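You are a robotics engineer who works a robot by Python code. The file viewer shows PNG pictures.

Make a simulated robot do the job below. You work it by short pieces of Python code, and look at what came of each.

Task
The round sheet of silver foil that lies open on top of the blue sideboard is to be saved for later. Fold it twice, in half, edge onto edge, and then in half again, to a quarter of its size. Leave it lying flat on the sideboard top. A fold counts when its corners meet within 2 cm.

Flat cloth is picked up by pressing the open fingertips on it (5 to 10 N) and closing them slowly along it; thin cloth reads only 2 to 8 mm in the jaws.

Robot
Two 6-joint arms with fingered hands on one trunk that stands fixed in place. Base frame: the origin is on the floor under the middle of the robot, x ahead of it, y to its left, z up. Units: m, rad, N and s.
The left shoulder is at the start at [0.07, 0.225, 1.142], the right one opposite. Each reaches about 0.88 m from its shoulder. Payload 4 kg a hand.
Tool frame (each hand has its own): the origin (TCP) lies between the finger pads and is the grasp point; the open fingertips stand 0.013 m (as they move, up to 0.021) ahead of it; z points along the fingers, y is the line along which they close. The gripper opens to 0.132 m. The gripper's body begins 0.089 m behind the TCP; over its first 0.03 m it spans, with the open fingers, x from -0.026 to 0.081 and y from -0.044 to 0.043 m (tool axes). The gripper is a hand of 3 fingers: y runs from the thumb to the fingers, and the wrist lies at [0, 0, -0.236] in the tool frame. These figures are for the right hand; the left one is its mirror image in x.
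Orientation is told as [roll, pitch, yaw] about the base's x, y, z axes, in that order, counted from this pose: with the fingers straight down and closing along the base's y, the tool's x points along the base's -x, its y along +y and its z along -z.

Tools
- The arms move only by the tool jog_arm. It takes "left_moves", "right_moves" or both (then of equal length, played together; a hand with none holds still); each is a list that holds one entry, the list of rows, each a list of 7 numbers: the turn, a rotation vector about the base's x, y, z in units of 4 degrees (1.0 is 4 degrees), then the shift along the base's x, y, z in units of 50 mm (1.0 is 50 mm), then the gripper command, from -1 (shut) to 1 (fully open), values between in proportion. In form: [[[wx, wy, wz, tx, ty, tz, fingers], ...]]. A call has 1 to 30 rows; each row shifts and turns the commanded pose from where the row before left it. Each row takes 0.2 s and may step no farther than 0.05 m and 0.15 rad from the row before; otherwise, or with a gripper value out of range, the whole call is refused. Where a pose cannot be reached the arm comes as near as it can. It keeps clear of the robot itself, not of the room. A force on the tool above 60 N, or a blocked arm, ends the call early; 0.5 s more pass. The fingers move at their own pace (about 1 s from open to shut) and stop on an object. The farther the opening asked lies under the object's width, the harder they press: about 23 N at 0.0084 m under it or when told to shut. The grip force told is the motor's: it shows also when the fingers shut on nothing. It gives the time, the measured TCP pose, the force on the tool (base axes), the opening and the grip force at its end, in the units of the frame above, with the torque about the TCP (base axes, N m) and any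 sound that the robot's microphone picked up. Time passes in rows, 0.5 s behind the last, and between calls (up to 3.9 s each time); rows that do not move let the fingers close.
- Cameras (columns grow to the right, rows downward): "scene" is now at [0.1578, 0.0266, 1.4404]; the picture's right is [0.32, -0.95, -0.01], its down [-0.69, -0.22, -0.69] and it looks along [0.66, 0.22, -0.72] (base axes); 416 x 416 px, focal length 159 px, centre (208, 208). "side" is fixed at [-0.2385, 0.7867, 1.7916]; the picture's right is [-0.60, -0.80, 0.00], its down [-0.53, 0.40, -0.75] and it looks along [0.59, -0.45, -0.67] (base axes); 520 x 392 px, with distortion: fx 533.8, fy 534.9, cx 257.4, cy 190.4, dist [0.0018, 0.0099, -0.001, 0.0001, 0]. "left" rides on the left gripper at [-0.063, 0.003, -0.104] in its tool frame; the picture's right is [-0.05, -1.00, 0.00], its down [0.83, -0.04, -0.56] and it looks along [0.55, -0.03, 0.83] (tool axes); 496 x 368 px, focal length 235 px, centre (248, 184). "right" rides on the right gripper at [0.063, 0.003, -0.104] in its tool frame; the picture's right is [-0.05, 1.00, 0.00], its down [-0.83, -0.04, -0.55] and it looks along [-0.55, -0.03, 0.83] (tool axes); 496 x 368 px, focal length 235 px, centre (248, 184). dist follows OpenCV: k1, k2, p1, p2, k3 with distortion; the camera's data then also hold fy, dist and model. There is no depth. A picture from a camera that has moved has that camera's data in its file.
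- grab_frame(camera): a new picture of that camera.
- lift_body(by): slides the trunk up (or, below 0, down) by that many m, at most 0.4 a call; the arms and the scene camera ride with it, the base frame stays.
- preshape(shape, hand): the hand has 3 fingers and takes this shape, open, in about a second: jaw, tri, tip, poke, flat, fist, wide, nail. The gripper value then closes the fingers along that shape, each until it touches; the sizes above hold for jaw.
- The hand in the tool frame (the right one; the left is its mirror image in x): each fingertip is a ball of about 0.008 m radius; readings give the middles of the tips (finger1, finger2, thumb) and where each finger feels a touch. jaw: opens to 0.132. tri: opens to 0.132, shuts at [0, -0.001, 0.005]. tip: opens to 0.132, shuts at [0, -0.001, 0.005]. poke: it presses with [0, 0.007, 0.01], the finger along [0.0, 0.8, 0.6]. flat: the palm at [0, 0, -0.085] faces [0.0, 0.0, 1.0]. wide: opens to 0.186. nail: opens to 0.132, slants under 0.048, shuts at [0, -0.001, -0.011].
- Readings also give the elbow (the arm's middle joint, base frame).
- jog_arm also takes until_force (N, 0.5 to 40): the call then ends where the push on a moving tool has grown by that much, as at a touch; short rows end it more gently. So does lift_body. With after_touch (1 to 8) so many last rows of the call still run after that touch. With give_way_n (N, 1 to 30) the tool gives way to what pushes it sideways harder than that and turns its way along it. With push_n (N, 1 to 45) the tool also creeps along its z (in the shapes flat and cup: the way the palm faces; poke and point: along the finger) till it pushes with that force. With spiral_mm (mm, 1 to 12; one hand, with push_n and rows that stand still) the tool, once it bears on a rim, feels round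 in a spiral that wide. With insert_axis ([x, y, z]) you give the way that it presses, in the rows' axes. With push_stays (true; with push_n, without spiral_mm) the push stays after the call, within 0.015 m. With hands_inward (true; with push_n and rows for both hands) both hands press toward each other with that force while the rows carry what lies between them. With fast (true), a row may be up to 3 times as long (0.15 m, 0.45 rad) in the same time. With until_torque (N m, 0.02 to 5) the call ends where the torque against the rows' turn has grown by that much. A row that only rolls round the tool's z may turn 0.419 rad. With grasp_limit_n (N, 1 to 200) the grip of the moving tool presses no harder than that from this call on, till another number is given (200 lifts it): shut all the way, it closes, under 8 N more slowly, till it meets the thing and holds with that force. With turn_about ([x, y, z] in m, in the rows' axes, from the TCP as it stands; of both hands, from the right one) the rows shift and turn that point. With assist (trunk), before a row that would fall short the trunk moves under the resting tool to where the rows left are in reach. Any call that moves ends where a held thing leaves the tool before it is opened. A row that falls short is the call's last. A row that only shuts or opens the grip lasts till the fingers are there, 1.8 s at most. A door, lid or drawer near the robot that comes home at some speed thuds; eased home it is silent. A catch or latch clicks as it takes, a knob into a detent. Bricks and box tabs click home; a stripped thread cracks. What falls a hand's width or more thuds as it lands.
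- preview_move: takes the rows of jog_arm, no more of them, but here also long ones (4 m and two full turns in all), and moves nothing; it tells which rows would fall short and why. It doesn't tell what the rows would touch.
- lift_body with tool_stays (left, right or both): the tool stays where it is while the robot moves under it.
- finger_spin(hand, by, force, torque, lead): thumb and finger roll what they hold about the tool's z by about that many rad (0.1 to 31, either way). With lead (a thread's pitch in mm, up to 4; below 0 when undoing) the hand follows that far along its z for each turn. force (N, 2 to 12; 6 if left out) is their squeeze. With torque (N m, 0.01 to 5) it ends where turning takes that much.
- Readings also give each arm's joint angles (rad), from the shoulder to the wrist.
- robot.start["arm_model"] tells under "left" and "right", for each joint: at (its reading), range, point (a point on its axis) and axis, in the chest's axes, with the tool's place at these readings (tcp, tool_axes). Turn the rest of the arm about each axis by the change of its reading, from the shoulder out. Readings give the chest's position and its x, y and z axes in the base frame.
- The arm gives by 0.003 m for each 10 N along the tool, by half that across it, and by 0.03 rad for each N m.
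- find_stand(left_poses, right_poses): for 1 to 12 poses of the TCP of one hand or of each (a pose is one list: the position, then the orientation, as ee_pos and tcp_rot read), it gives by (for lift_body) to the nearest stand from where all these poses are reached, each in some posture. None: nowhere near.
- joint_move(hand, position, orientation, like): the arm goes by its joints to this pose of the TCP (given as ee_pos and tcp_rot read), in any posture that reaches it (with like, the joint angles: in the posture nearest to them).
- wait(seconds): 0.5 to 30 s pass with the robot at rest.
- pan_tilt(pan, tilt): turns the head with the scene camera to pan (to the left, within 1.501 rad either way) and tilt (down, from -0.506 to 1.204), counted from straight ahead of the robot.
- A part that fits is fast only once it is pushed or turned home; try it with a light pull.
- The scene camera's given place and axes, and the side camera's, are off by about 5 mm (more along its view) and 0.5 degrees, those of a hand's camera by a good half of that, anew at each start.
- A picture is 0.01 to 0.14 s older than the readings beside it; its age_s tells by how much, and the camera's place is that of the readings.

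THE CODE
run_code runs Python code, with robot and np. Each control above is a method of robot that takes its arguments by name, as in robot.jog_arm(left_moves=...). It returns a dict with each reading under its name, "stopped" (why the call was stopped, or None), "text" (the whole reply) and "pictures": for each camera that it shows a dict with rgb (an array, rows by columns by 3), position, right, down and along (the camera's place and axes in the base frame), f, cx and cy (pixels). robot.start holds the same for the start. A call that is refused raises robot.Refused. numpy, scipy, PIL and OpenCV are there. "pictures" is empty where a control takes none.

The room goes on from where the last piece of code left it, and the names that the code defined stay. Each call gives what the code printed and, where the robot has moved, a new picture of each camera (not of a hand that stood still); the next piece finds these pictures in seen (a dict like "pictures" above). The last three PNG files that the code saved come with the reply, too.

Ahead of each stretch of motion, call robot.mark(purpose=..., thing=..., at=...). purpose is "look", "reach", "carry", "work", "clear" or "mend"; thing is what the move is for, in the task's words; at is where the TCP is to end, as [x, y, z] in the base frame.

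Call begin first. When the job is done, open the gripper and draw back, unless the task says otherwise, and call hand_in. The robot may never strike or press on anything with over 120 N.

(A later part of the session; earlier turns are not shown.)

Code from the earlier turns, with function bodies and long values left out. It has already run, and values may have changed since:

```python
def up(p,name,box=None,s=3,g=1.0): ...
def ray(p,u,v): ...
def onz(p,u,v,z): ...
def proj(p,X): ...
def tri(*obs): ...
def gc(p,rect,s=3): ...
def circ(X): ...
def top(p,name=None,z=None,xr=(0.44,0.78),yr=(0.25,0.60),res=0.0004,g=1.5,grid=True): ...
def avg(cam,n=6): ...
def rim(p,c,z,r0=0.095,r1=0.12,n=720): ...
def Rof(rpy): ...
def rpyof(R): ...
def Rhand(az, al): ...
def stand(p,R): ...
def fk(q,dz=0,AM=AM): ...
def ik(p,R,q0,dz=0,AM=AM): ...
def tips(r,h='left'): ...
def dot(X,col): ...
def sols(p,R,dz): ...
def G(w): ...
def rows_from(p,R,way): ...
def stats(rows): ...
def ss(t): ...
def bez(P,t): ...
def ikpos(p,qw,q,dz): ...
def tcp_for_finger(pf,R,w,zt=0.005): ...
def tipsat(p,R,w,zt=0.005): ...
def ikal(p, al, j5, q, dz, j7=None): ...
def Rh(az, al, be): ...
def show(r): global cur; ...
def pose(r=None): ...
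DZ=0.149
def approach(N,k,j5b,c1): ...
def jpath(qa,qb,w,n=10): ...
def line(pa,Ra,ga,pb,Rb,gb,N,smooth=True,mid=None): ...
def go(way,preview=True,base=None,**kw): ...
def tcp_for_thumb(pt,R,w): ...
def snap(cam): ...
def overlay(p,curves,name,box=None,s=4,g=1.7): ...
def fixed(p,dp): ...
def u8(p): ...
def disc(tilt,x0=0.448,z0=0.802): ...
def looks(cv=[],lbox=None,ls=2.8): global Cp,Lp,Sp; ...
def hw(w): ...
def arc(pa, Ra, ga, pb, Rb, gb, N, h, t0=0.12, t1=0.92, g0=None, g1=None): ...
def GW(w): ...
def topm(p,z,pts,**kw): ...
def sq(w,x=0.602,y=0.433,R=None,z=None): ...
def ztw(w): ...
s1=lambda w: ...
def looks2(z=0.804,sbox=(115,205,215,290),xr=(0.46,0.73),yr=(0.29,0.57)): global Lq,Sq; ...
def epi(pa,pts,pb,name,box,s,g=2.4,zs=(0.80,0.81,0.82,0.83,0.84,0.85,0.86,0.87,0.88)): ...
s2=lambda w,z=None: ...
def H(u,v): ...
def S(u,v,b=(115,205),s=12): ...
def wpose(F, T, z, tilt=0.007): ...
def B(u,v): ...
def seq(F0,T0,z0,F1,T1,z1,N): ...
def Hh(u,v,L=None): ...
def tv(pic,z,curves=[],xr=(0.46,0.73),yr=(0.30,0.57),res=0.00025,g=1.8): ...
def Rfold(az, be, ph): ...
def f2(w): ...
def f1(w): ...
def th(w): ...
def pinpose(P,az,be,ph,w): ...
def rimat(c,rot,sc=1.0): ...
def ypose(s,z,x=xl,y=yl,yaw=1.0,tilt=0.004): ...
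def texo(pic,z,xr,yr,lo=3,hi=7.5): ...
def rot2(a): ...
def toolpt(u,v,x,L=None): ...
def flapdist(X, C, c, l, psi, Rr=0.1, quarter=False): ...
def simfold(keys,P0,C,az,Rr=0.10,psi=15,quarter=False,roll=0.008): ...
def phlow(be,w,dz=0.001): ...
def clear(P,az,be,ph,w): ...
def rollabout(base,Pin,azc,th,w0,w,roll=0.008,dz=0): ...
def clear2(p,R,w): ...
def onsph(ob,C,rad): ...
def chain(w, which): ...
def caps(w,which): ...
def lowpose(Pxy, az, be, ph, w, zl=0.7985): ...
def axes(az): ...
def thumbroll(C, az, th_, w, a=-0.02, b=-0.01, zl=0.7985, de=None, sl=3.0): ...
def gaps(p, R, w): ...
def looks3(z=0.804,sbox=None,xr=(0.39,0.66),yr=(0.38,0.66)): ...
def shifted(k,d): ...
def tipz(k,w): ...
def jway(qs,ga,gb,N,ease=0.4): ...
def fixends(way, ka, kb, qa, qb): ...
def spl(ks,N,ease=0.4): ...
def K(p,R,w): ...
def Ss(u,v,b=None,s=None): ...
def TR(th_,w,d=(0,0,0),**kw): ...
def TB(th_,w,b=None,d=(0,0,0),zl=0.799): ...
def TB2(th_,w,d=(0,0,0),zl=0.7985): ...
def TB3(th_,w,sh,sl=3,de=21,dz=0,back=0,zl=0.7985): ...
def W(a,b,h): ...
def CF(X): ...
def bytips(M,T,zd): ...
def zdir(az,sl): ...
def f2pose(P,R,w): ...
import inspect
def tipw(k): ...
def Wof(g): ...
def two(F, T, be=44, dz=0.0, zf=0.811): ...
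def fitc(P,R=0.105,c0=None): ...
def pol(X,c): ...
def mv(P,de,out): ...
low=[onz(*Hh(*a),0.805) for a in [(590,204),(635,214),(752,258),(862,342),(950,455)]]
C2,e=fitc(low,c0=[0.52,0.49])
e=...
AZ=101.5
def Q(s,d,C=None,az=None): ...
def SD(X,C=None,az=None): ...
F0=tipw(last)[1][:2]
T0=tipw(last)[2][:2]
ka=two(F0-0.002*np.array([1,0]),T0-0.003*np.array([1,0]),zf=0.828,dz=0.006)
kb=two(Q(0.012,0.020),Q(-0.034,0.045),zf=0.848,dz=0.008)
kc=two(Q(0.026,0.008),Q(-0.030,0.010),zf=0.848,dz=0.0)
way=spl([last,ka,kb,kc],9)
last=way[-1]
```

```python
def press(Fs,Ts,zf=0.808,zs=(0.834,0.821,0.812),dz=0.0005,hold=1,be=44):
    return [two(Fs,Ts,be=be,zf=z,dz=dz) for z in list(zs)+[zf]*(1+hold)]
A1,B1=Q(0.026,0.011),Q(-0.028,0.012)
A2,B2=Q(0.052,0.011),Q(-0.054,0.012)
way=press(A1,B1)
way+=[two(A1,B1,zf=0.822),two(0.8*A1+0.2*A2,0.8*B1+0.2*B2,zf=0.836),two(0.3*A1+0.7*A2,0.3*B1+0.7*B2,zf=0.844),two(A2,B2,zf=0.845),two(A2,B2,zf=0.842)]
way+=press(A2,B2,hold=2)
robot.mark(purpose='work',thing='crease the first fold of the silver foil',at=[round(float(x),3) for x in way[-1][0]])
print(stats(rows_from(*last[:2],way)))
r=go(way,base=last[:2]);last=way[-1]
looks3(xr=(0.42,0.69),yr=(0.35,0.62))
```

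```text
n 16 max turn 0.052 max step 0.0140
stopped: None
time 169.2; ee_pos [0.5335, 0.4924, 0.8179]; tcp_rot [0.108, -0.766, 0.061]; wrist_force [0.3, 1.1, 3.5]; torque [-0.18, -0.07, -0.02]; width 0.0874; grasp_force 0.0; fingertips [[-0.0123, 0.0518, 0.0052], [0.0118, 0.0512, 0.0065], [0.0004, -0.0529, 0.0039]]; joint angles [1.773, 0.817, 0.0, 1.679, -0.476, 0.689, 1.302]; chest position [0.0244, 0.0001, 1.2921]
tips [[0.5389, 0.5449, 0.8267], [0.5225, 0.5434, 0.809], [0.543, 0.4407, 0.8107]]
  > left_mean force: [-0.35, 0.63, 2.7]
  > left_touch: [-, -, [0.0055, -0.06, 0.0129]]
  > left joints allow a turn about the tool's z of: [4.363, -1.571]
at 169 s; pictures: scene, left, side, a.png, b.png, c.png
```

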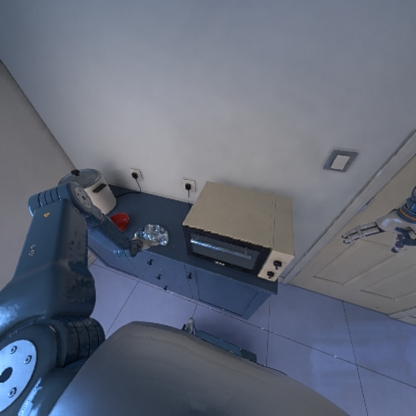

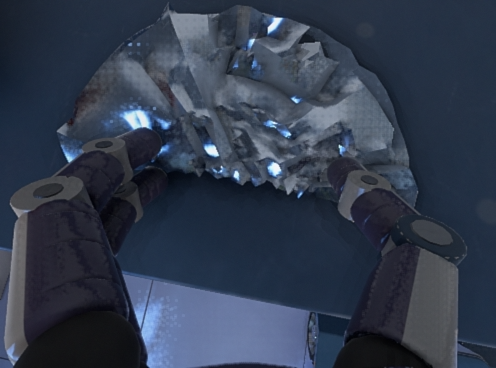

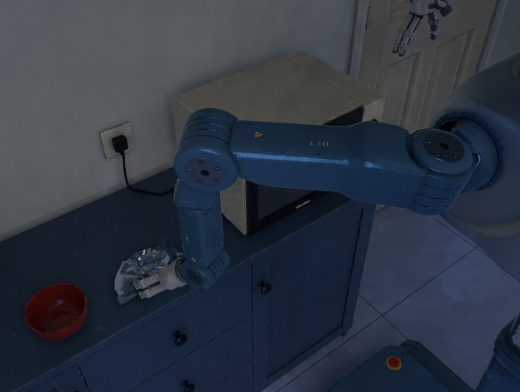

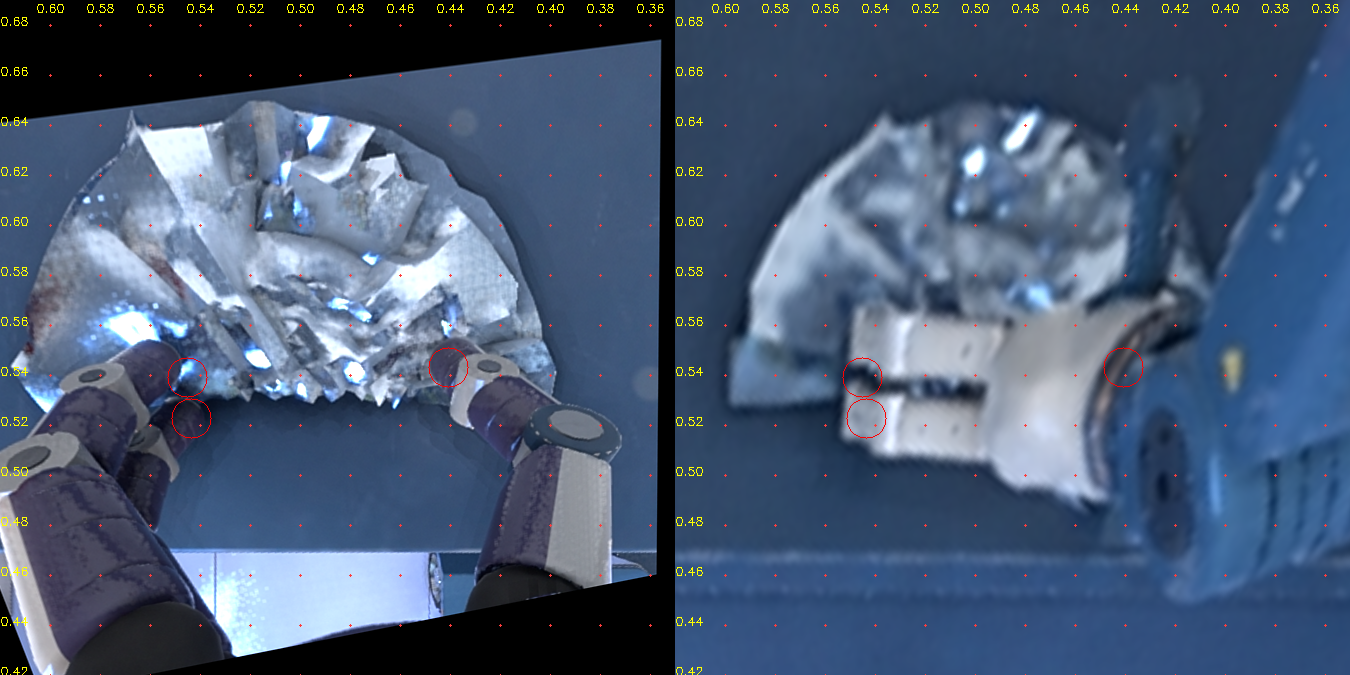

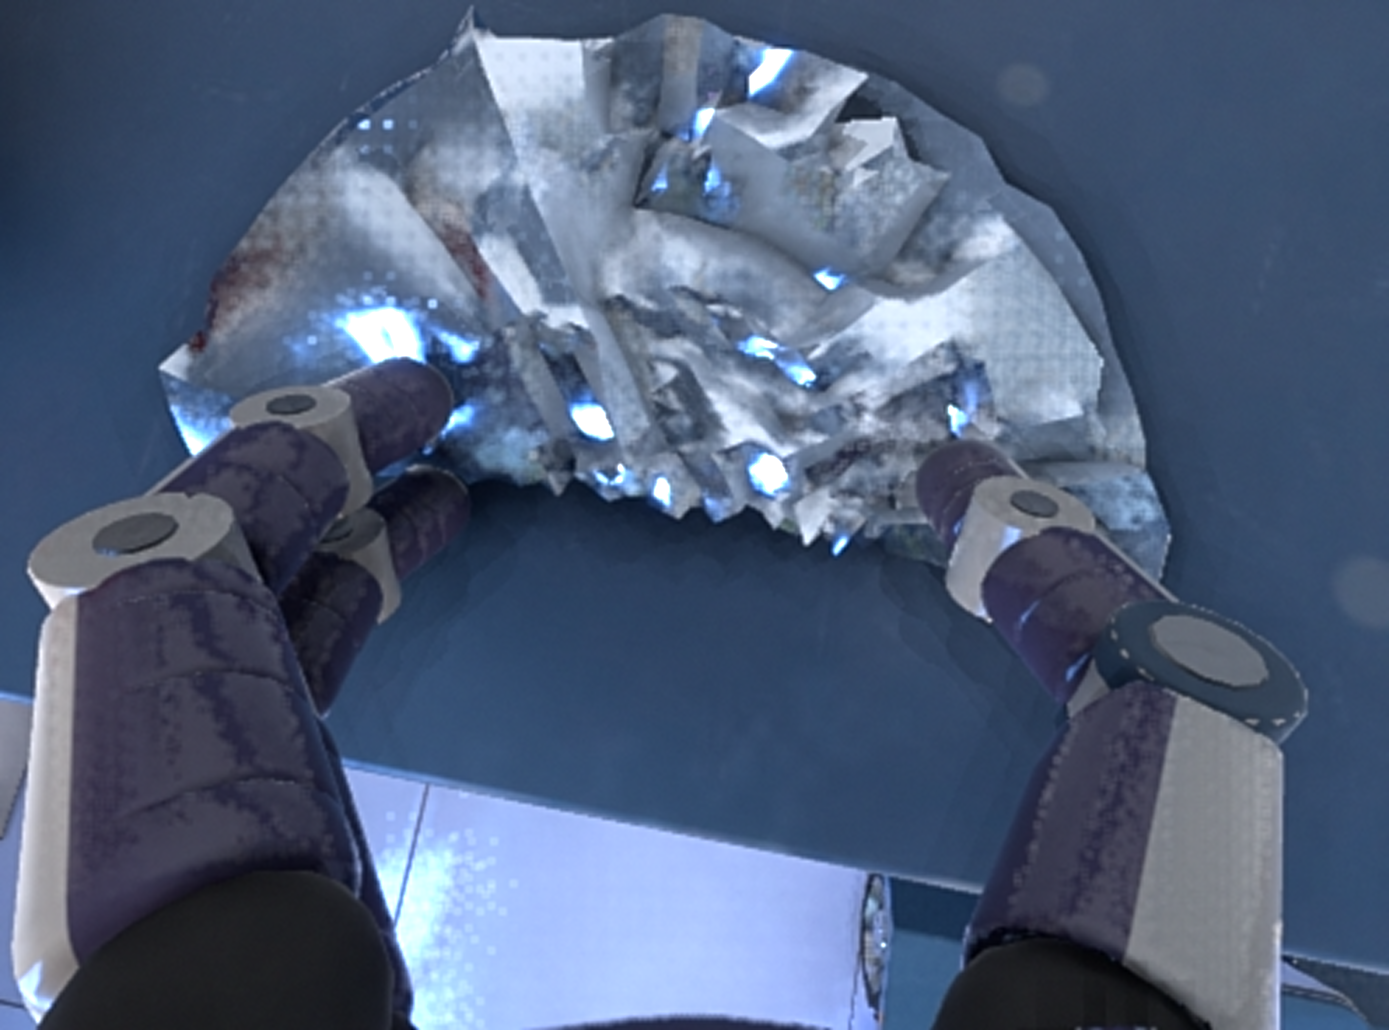

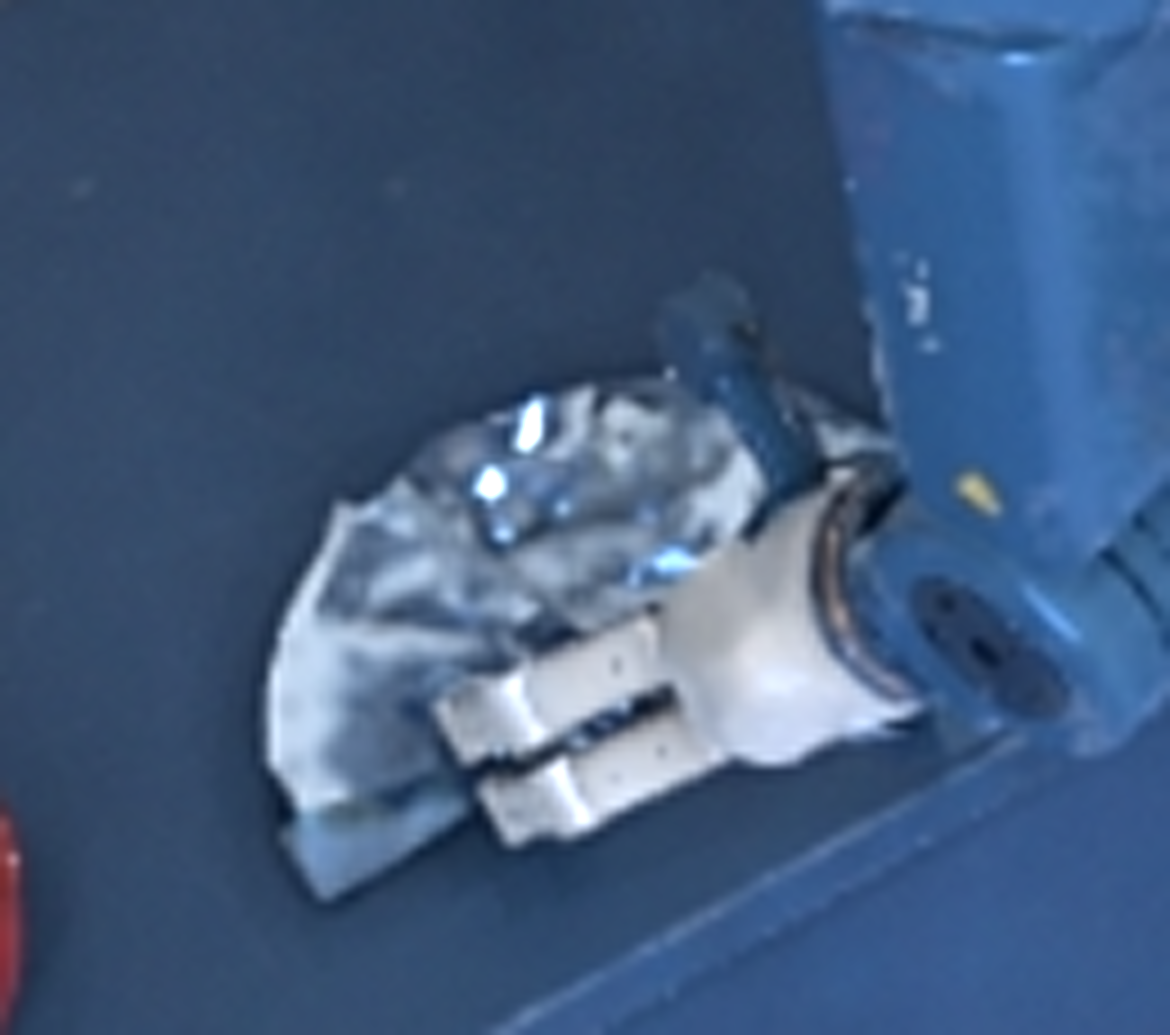

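```python
low=[onz(*Hh(*a),0.805) for a in [(905,88),(980,137),(1052,210),(1100,295),(1143,440)]]
print(np.round(low,3))
C3,e=fitc(low,c0=[0.53,0.49]);print(C3,e,[pol(x,C3) for x in low])
for nm,a,b in [('163',(472,8),(338,505)),('hl1',(768,65),(530,425)),('hl2',(705,120),(490,482)),('hl3',(830,278),(665,562)),('pk',(680,15),(450,428)),('far1',(161,370),(283,835)),('far1b',(161,370),(295,815)),('rim',(300,165),(272,660)),('c',(637,205),(505,545))]:
    X,e=tri(Hh(*a),Ss(*b));print(nm,X.round(4),np.round(e,4),pol(X,C3))
for nm,a in [('cr0',(470,482)),('cr1',(620,500)),('cr2',(760,520)),('cr3',(900,560)),('cr4',(1165,560))]:
    print(nm,[(onz(*Hh(*a),z).round(3).tolist(),pol(onz(*Hh(*a),z),C3)) for z in (0.805,0.82)])
print([onz(*Ss(325,902),z).round(3) for z in (0.805,0.815,0.825)])
Sc,_=avg('scene',5);up(Sc,'d.png',box=(115,200,185,270),s=12,g=1.6)
```

```text
[[0.636 0.461 0.805]
 [0.625 0.443 0.805]
 [0.609 0.426 0.805]
 [0.591 0.415 0.805]
 [0.56  0.405 0.805]]
[0.54213502 0.50783036] [-0.0005  0.0002  0.0006 -0.0002 -0.0002] [(0.1045, -26.4), (0.1052, -37.8), (0.1056, -50.4), (0.1048, -62.3), (0.1048, -80.1)]
163 [0.6114 0.5457 0.8383] [0.0012 0.0012] (0.0789, 28.6)
hl1 [0.612  0.4908 0.832 ] [0.0008 0.0008] (0.0719, -13.7)
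hl2 [0.6144 0.5037 0.8151] [0.0014 0.0014] (0.0724, -3.3)
hl3 [0.6048 0.4669 0.7689] [0.0035 0.0035] (0.0748, -33.1)
pk [0.622  0.5089 0.8324] [0.0019 0.0019] (0.0799, 0.7)
far1 [0.5393 0.5998 0.8198] [0.0008 0.0008] (0.092, 91.7)
far1b [0.5386 0.5956 0.8246] [0.0014 0.0014] (0.0878, 92.3)
rim [0.584  0.5792 0.8268] [0.0018 0.0018] (0.0827, 59.6)
c [0.587  0.5126 0.8223] [0.001 0.001] (0.0451, 6.0)
cr0 [([0.529, 0.539, 0.805], (0.0342, 112.4)), ([0.527, 0.533, 0.82], (0.0295, 121.8))]
cr1 [([0.53, 0.508, 0.805], (0.0117, -178.4)), ([0.528, 0.505, 0.82], (0.0147, -167.3))]
cr2 [([0.531, 0.478, 0.805], (0.0314, -110.6)), ([0.528, 0.479, 0.82], (0.0321, -115.5))]
cr3 [([0.528, 0.45, 0.805], (0.0599, -104.0)), ([0.525, 0.453, 0.82], (0.057, -107.2))]
cr4 [([0.536, 0.399, 0.805], (0.1089, -93.1)), ([0.533, 0.409, 0.82], (0.0997, -95.3))]
[array([0.527, 0.598, 0.805]), array([0.519, 0.6  , 0.815]), array([0.512, 0.602, 0.825])]
at 169 s; pictures: d.png
```

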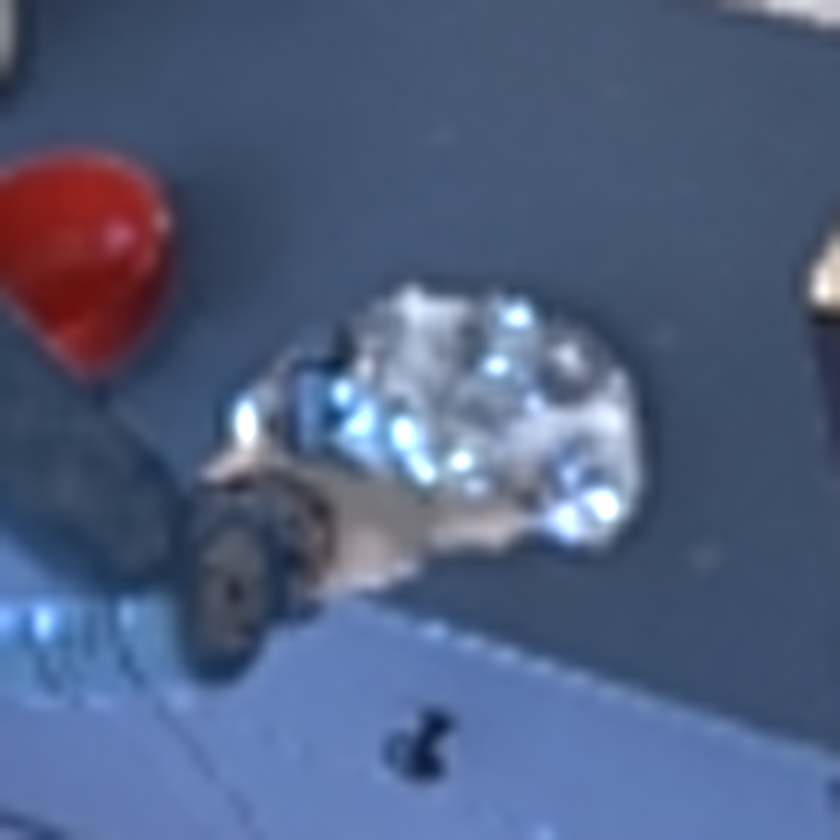

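```python
F0=tipw(last)[1][:2];T0=tipw(last)[2][:2]
A,B=np.array([0.541,0.556]),np.array([0.541,0.421])
way=[two(F0-[0.001,0],T0,zf=0.820),two(F0+[0.001,0.002],T0+[0,-0.003],zf=0.833),two(0.5*(F0+A),0.5*(T0+B),zf=0.843,dz=-0.003),two(A,B,zf=0.844,dz=-0.004)]
robot.mark(purpose='work',thing='crease the first fold of the silver foil',at=[round(float(x),3) for x in two(A,B,zf=0.808)[0]])
print(stats(rows_from(*last[:2],way)))
r=go(way,base=last[:2]);last=way[-1]
looks3(xr=(0.42,0.69),yr=(0.35,0.62))
```

```text
n 4 max turn 0.096 max step 0.0130
stopped: None
time 170.5; ee_pos [0.5408, 0.4888, 0.8507]; tcp_rot [0.135, -0.766, -0.151]; wrist_force [0.8, 0.3, 0.0]; torque [0.01, 0.01, -0.02]; width 0.1157; grasp_force 0.0; fingertips [[-0.0123, 0.0662, 0.0061], [0.012, 0.0667, 0.0063], [-0.0003, -0.068, 0.004]]; joint angles [1.929, 0.974, 0.0, 1.703, -0.723, 0.527, 1.192]; chest position [0.025, 0.0004, 1.292]
tips [[0.5576, 0.5534, 0.8613], [0.5404, 0.5566, 0.8444], [0.5399, 0.4213, 0.8415]]
  > left joints allow a turn about the tool's z of: [4.189, -1.571]
at 170 s; pictures: scene, left, side, a.png, b.png, c.png
```

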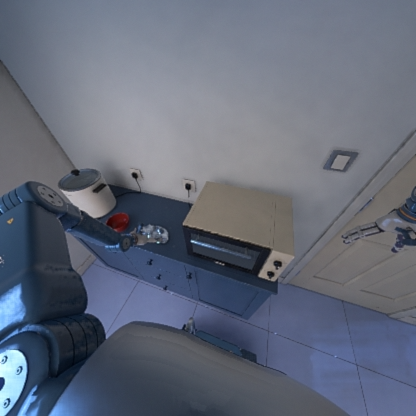

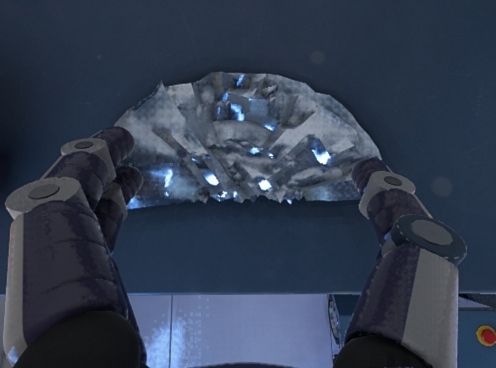

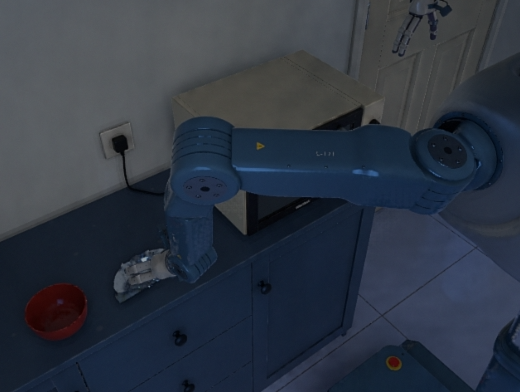

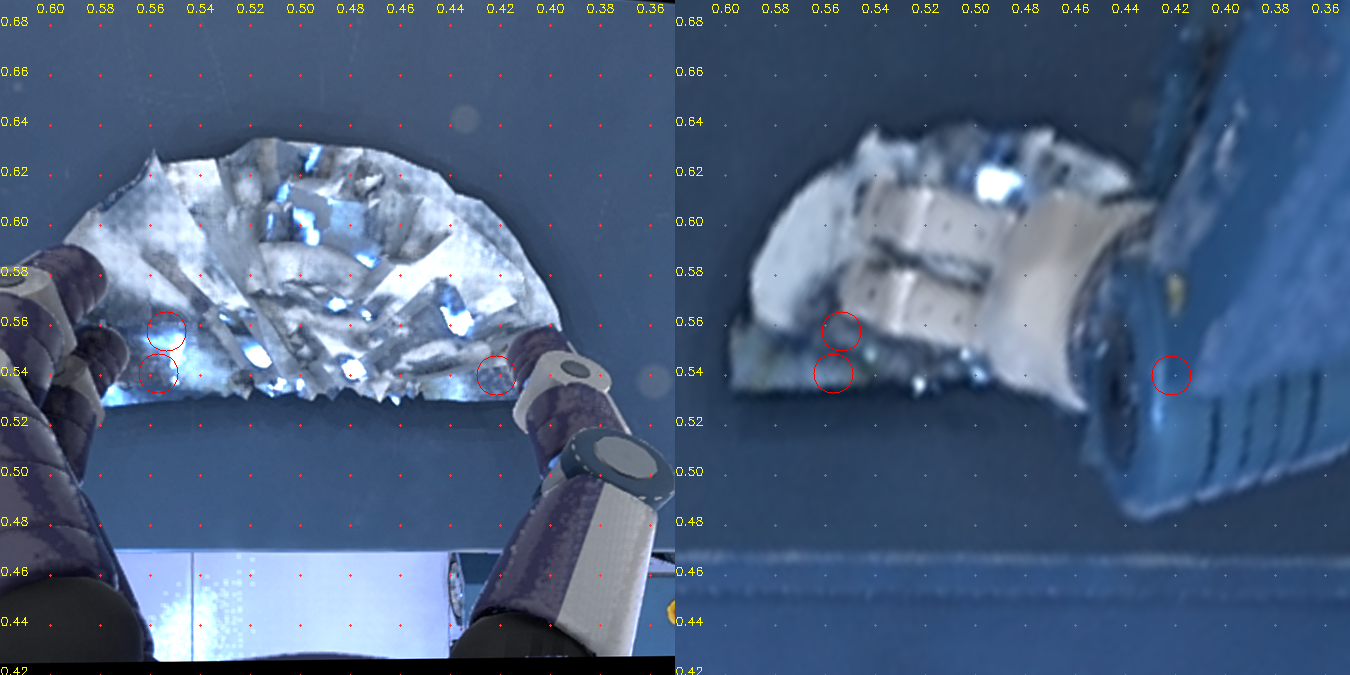

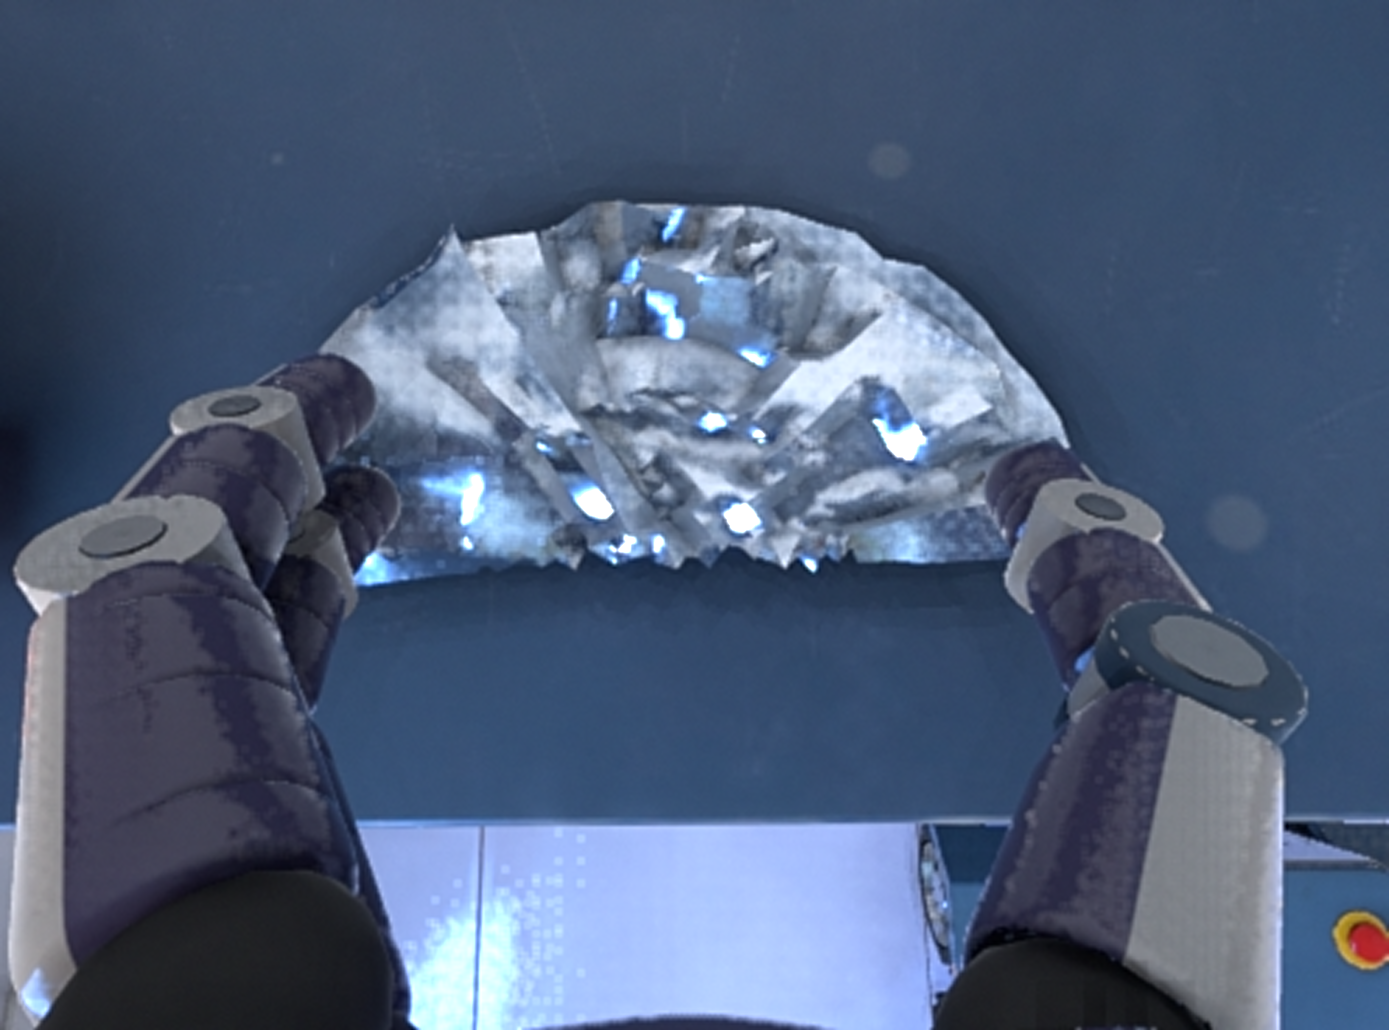

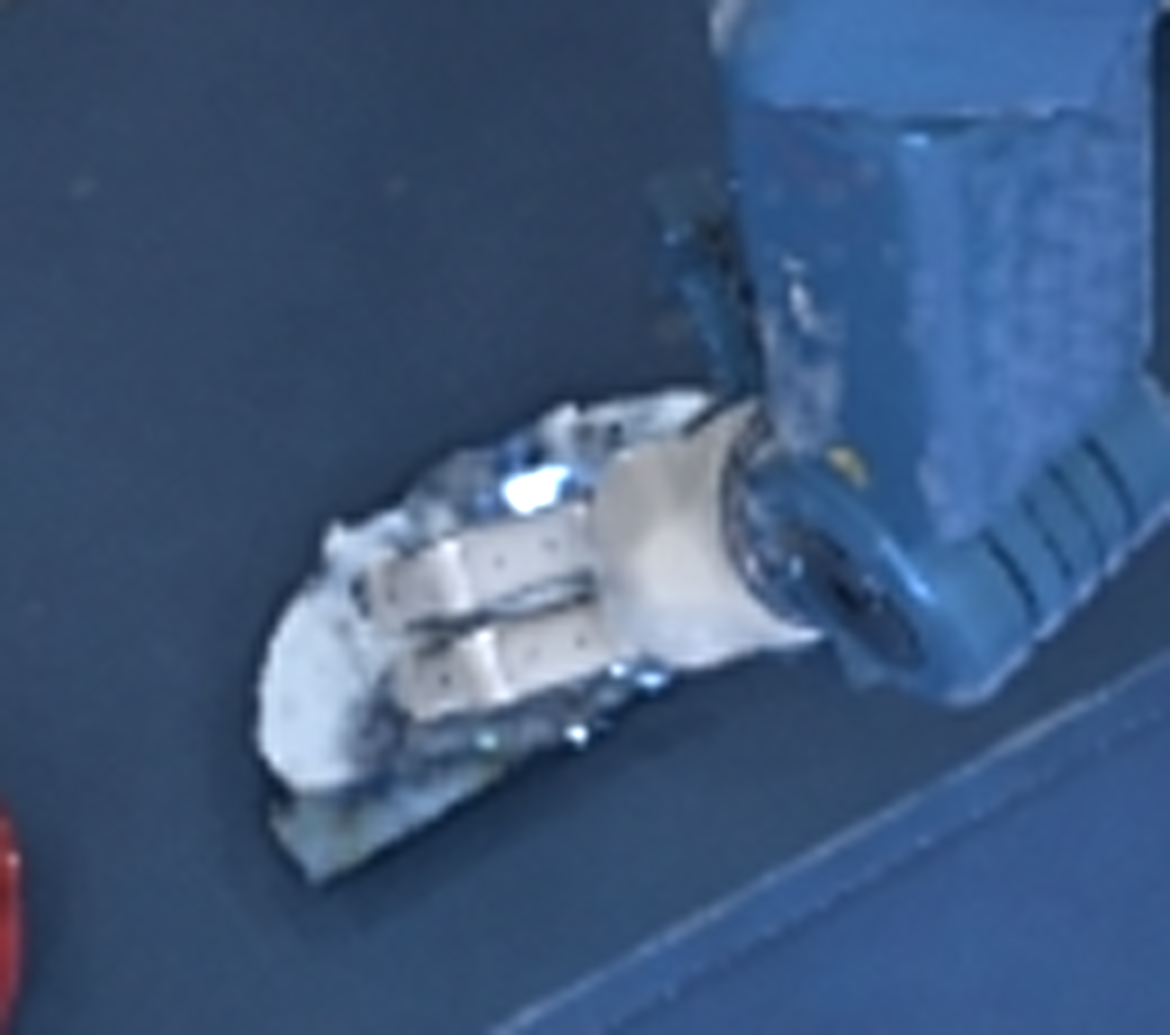

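```python
way=press(A,B,zf=0.8072,dz=0.0005,hold=2)
r=go(way,base=last[:2]);last=way[-1]
looks3(xr=(0.42,0.69),yr=(0.35,0.62))
```

```text
stopped: None
time 171.7; ee_pos [0.5422, 0.4887, 0.8177]; tcp_rot [0.083, -0.77, -0.118]; wrist_force [-0.9, 0.8, 2.4]; torque [-0.21, -0.02, -0.03]; width 0.1169; grasp_force 0.1; fingertips [[-0.0123, 0.0662, 0.0061], [0.012, 0.0667, 0.0063], [-0.0003, -0.068, 0.004]]; joint angles [1.761, 0.86, 0.0, 1.587, -0.841, 0.613, 1.464]; chest position [0.0244, -0.0004, 1.2917]
tips [[0.5592, 0.5536, 0.8258], [0.542, 0.5562, 0.8088], [0.5411, 0.4209, 0.811]]
  > left_mean force: [0.33, -0.13, 1.93]
  > left_touch: [-, -, [0.0044, -0.0749, 0.0117]]
  > left joints allow a turn about the tool's z of: [4.538, -1.396]
at 172 s; pictures: scene, left, side, a.png, b.png, c.png
```

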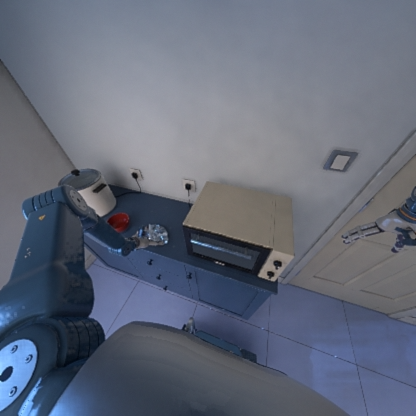

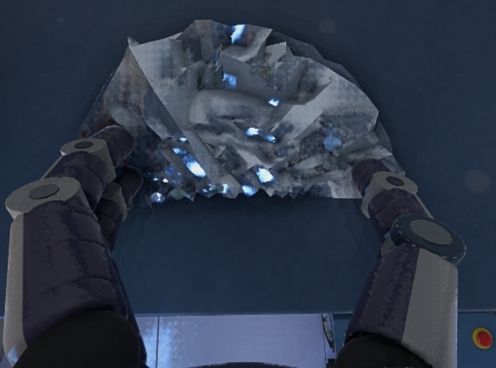

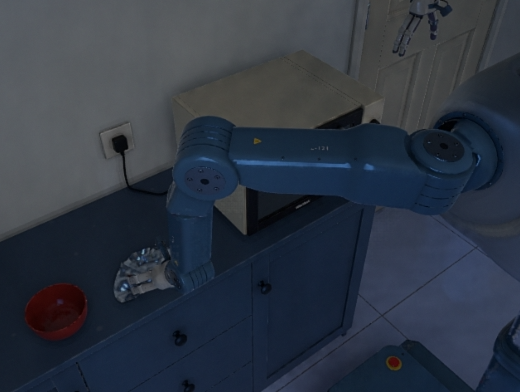

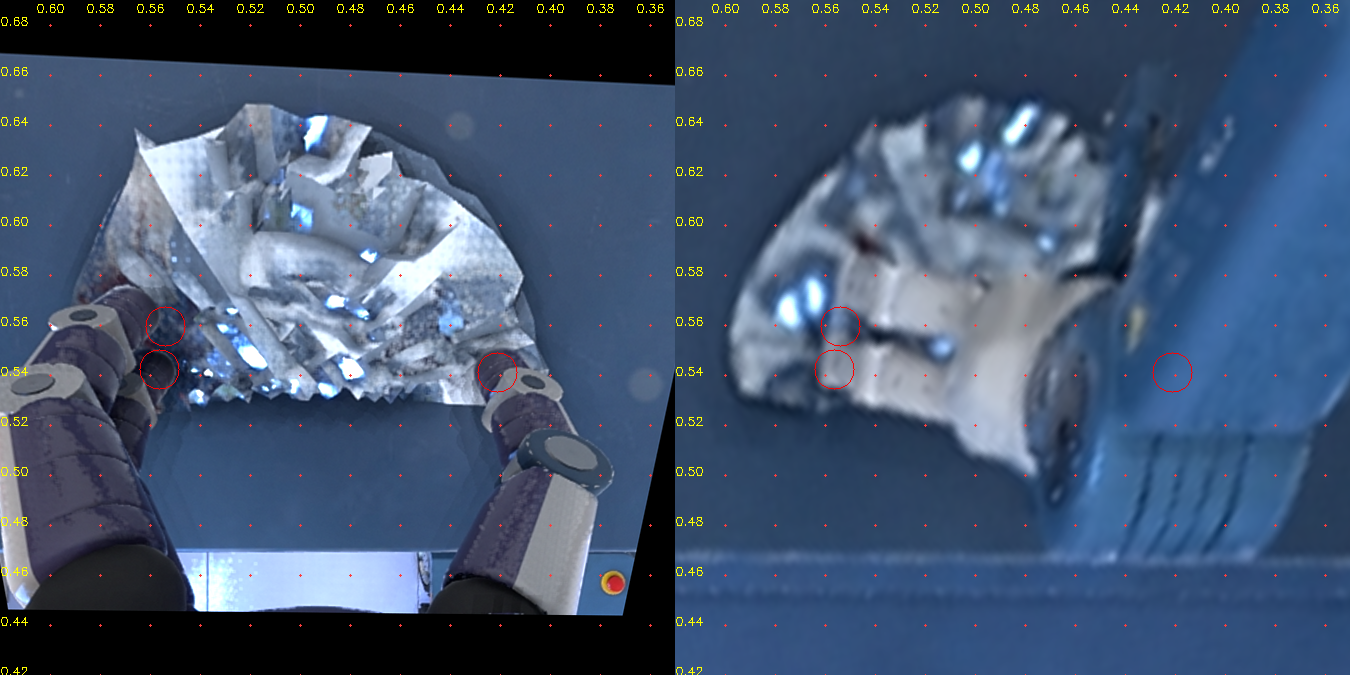

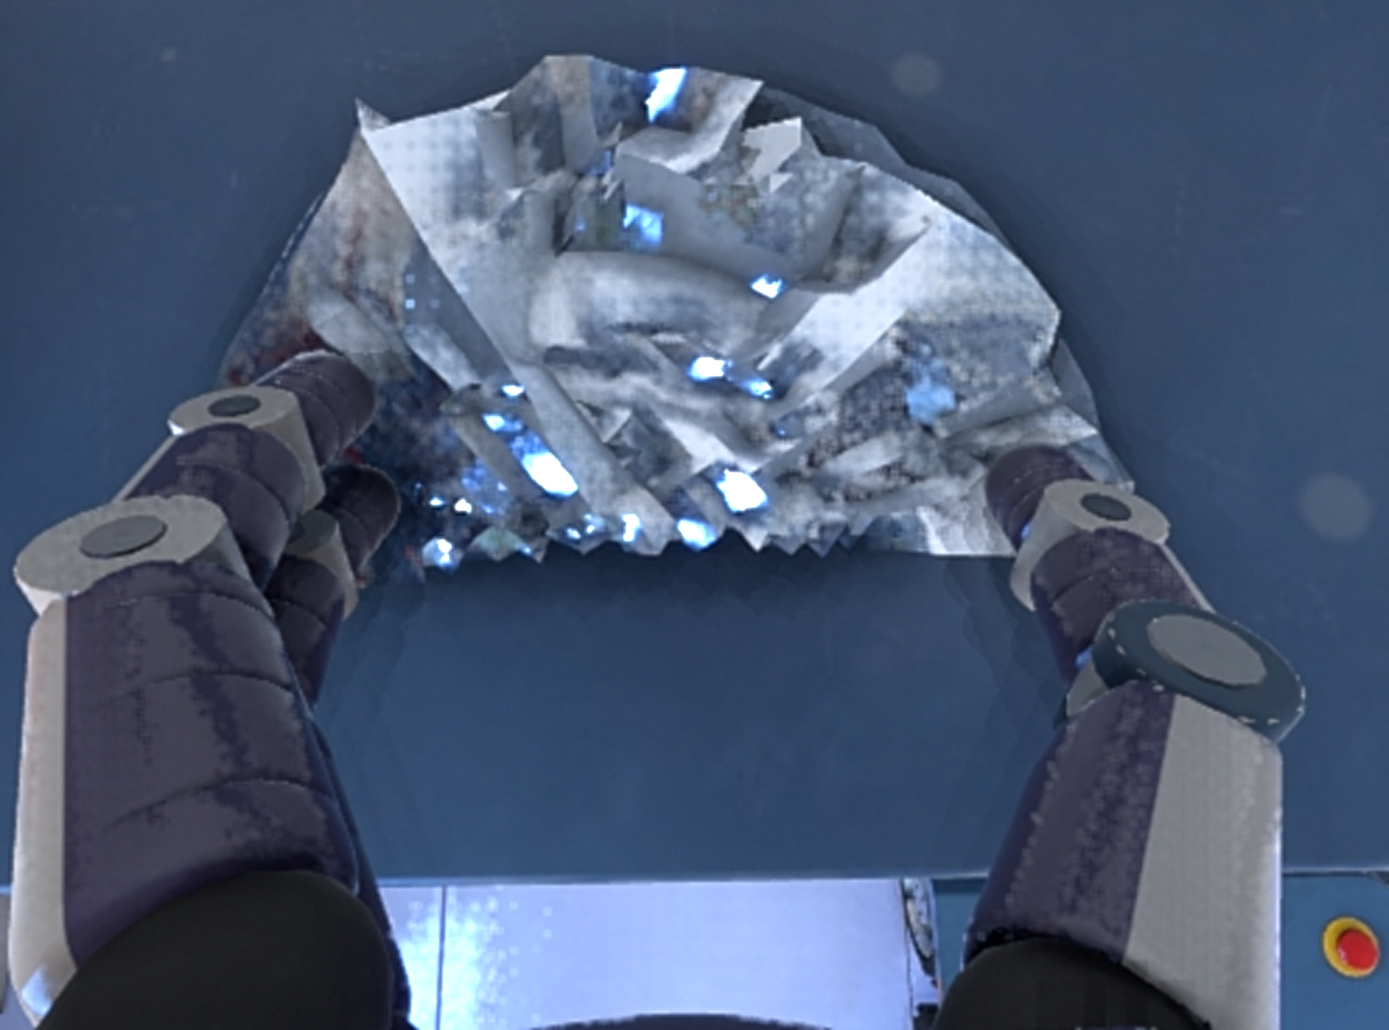

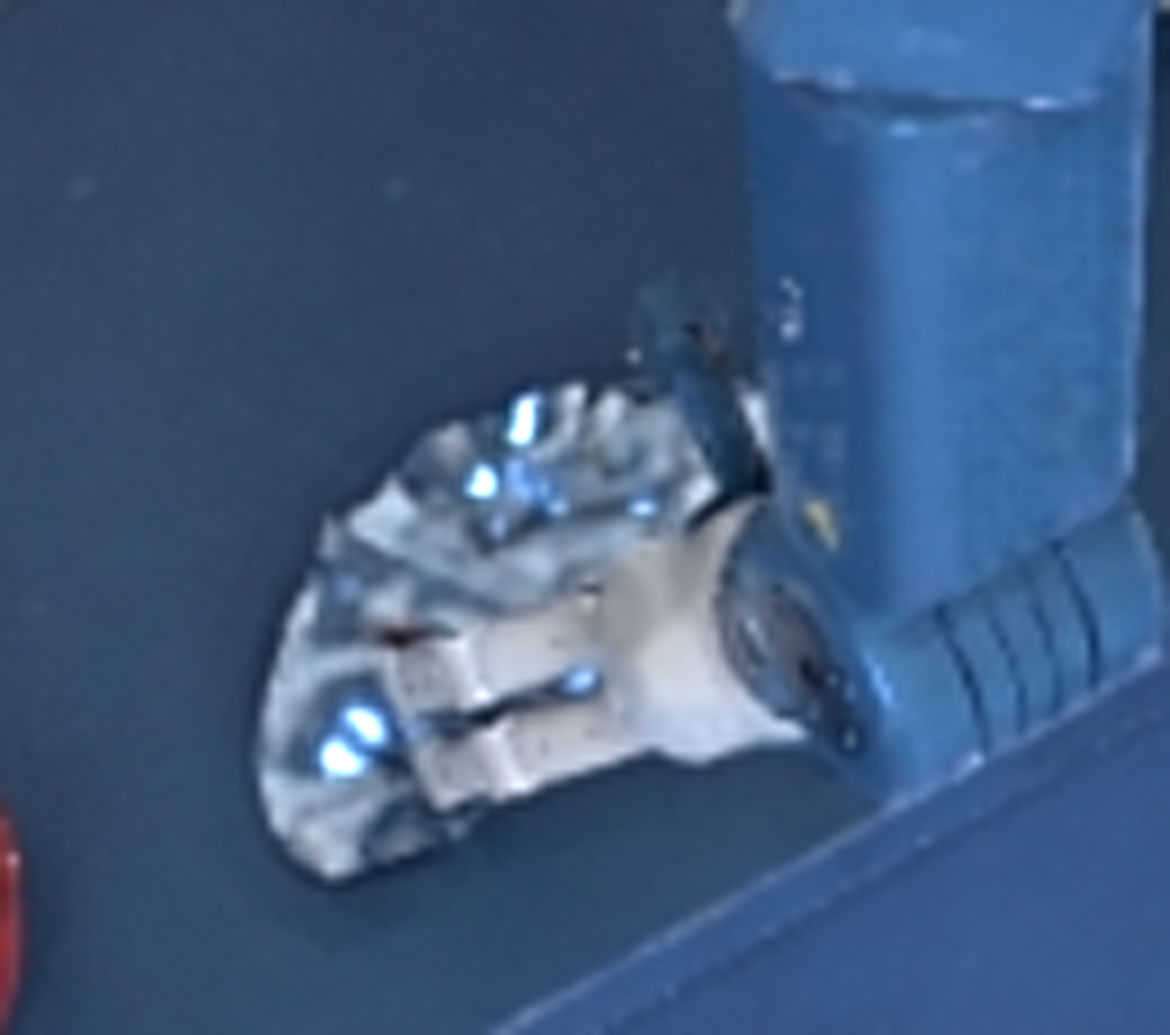

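```python
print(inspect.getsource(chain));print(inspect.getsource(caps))
for w in (0.03,0.05,0.07,0.1,0.13):
    ch=chain(w,'t');d=ch[0,:3]-ch[2,:3];print(w,'t',ch.round(3).tolist(),round(np.degrees(np.arctan2(d[1],d[2])),1));print('   f2',chain(w,'f2').round(3).tolist())
print(globals().get('TB2'));
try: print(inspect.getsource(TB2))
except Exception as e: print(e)
q0=np.array(cur['left_joint angles'])
for az in (60,75,90):
    print('az',az);q=q0
    for t in (20,0,-25,0,30,60,90,110):
        k=thumbroll((0.485,0.485),az,t,0.05,a=0.055,b=0.0)
        q,e=ik(k[0],k[1],q,DZ);print('  ',t,k[0].round(3),q.round(2),round(e,4),gaps(k[0],k[1],0.05))
```

```text
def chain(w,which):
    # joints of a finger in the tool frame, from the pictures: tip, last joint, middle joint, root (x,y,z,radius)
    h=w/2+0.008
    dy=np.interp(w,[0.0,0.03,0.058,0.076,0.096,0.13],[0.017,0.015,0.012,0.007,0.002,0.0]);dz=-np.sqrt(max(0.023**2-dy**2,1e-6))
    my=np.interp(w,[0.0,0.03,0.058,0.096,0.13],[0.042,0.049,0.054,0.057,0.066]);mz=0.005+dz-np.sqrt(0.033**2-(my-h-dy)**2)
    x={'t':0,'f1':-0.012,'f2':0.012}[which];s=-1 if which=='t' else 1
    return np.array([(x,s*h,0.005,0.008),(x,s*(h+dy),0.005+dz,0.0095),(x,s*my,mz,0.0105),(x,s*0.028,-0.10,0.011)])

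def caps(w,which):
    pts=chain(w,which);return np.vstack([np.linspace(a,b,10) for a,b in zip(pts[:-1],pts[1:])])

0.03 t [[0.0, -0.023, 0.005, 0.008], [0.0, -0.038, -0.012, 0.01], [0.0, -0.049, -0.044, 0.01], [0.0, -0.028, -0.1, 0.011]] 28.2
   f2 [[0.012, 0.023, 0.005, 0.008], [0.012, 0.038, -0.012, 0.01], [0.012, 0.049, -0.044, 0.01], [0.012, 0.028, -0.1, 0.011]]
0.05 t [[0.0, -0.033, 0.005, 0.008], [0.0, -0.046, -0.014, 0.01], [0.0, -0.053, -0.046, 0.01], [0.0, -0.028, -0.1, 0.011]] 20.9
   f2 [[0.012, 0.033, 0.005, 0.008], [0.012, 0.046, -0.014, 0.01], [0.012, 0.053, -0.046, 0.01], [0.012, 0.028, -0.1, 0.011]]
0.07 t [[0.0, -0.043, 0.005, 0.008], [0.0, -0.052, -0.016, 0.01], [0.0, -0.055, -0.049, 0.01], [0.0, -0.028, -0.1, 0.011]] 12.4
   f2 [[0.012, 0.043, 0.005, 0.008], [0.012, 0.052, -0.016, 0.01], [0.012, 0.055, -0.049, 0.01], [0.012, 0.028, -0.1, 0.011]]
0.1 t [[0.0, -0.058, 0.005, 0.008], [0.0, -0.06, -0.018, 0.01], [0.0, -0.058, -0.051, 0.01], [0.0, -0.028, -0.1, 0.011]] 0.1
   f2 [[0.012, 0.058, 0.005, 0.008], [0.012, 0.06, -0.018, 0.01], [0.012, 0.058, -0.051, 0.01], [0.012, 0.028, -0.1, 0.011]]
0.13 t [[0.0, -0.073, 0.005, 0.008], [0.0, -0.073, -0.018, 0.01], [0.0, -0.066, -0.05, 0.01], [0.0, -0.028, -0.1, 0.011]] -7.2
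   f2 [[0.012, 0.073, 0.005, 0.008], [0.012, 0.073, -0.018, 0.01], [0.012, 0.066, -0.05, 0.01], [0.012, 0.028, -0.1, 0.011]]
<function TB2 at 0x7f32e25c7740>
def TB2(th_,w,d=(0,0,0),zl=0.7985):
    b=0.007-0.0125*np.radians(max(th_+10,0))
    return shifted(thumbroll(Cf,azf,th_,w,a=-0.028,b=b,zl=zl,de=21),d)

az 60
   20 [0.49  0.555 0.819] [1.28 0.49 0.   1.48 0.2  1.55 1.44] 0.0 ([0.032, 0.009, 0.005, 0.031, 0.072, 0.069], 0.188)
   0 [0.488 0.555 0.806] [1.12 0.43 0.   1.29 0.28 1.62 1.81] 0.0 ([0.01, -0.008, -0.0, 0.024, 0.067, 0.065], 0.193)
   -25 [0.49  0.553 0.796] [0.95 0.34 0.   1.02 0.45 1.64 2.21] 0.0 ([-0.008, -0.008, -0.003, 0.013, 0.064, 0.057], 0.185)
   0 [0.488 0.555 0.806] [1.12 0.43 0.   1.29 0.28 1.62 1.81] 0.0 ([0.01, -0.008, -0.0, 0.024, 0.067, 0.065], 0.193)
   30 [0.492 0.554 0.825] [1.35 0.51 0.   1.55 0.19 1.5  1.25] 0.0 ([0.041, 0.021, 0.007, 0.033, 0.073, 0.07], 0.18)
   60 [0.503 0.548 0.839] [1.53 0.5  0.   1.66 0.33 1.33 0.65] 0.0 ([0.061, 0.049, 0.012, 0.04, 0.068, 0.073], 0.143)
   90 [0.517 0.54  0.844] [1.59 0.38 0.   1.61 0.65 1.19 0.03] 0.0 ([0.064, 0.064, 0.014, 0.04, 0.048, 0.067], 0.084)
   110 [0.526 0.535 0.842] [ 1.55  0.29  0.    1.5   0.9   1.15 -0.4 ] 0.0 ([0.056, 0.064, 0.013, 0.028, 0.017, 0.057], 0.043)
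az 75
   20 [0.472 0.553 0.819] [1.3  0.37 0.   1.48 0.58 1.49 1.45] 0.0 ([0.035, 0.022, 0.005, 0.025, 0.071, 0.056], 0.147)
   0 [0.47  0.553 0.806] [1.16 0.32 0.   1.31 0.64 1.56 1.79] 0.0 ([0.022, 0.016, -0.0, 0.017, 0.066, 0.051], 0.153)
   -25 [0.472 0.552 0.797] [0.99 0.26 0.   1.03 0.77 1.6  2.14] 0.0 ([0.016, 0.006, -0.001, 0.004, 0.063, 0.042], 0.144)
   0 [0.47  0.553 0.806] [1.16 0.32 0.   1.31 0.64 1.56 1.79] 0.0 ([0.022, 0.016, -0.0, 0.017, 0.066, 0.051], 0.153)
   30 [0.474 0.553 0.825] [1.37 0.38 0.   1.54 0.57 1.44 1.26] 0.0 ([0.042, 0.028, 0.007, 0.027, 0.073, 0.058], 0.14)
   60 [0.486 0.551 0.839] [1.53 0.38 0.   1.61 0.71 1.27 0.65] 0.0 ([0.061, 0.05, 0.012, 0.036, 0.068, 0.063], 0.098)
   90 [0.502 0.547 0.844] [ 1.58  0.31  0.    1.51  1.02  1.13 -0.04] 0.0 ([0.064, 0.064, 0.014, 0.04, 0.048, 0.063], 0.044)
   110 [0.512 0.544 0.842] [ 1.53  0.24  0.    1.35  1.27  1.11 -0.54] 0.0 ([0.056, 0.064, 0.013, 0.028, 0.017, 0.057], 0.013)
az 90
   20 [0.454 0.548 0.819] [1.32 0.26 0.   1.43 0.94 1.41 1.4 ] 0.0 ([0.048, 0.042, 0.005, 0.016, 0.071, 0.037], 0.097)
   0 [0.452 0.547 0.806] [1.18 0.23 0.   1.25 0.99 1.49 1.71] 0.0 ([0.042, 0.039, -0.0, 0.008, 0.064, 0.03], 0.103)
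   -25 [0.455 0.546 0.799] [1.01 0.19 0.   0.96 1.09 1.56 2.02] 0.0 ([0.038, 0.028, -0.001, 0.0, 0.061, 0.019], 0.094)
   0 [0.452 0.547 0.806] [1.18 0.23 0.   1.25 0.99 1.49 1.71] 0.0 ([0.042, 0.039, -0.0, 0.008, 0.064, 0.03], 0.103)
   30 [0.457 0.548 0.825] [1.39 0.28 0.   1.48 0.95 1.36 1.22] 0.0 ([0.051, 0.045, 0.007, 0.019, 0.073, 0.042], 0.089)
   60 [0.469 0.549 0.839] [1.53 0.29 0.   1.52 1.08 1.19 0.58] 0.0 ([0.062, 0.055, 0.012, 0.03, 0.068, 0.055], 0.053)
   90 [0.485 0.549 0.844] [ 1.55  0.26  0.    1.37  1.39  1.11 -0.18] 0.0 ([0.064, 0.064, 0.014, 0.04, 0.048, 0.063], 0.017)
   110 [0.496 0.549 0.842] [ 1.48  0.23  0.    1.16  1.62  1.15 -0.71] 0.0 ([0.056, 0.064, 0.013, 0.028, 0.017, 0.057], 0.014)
at 172 s; pictures: none, as the robot has not moved
```

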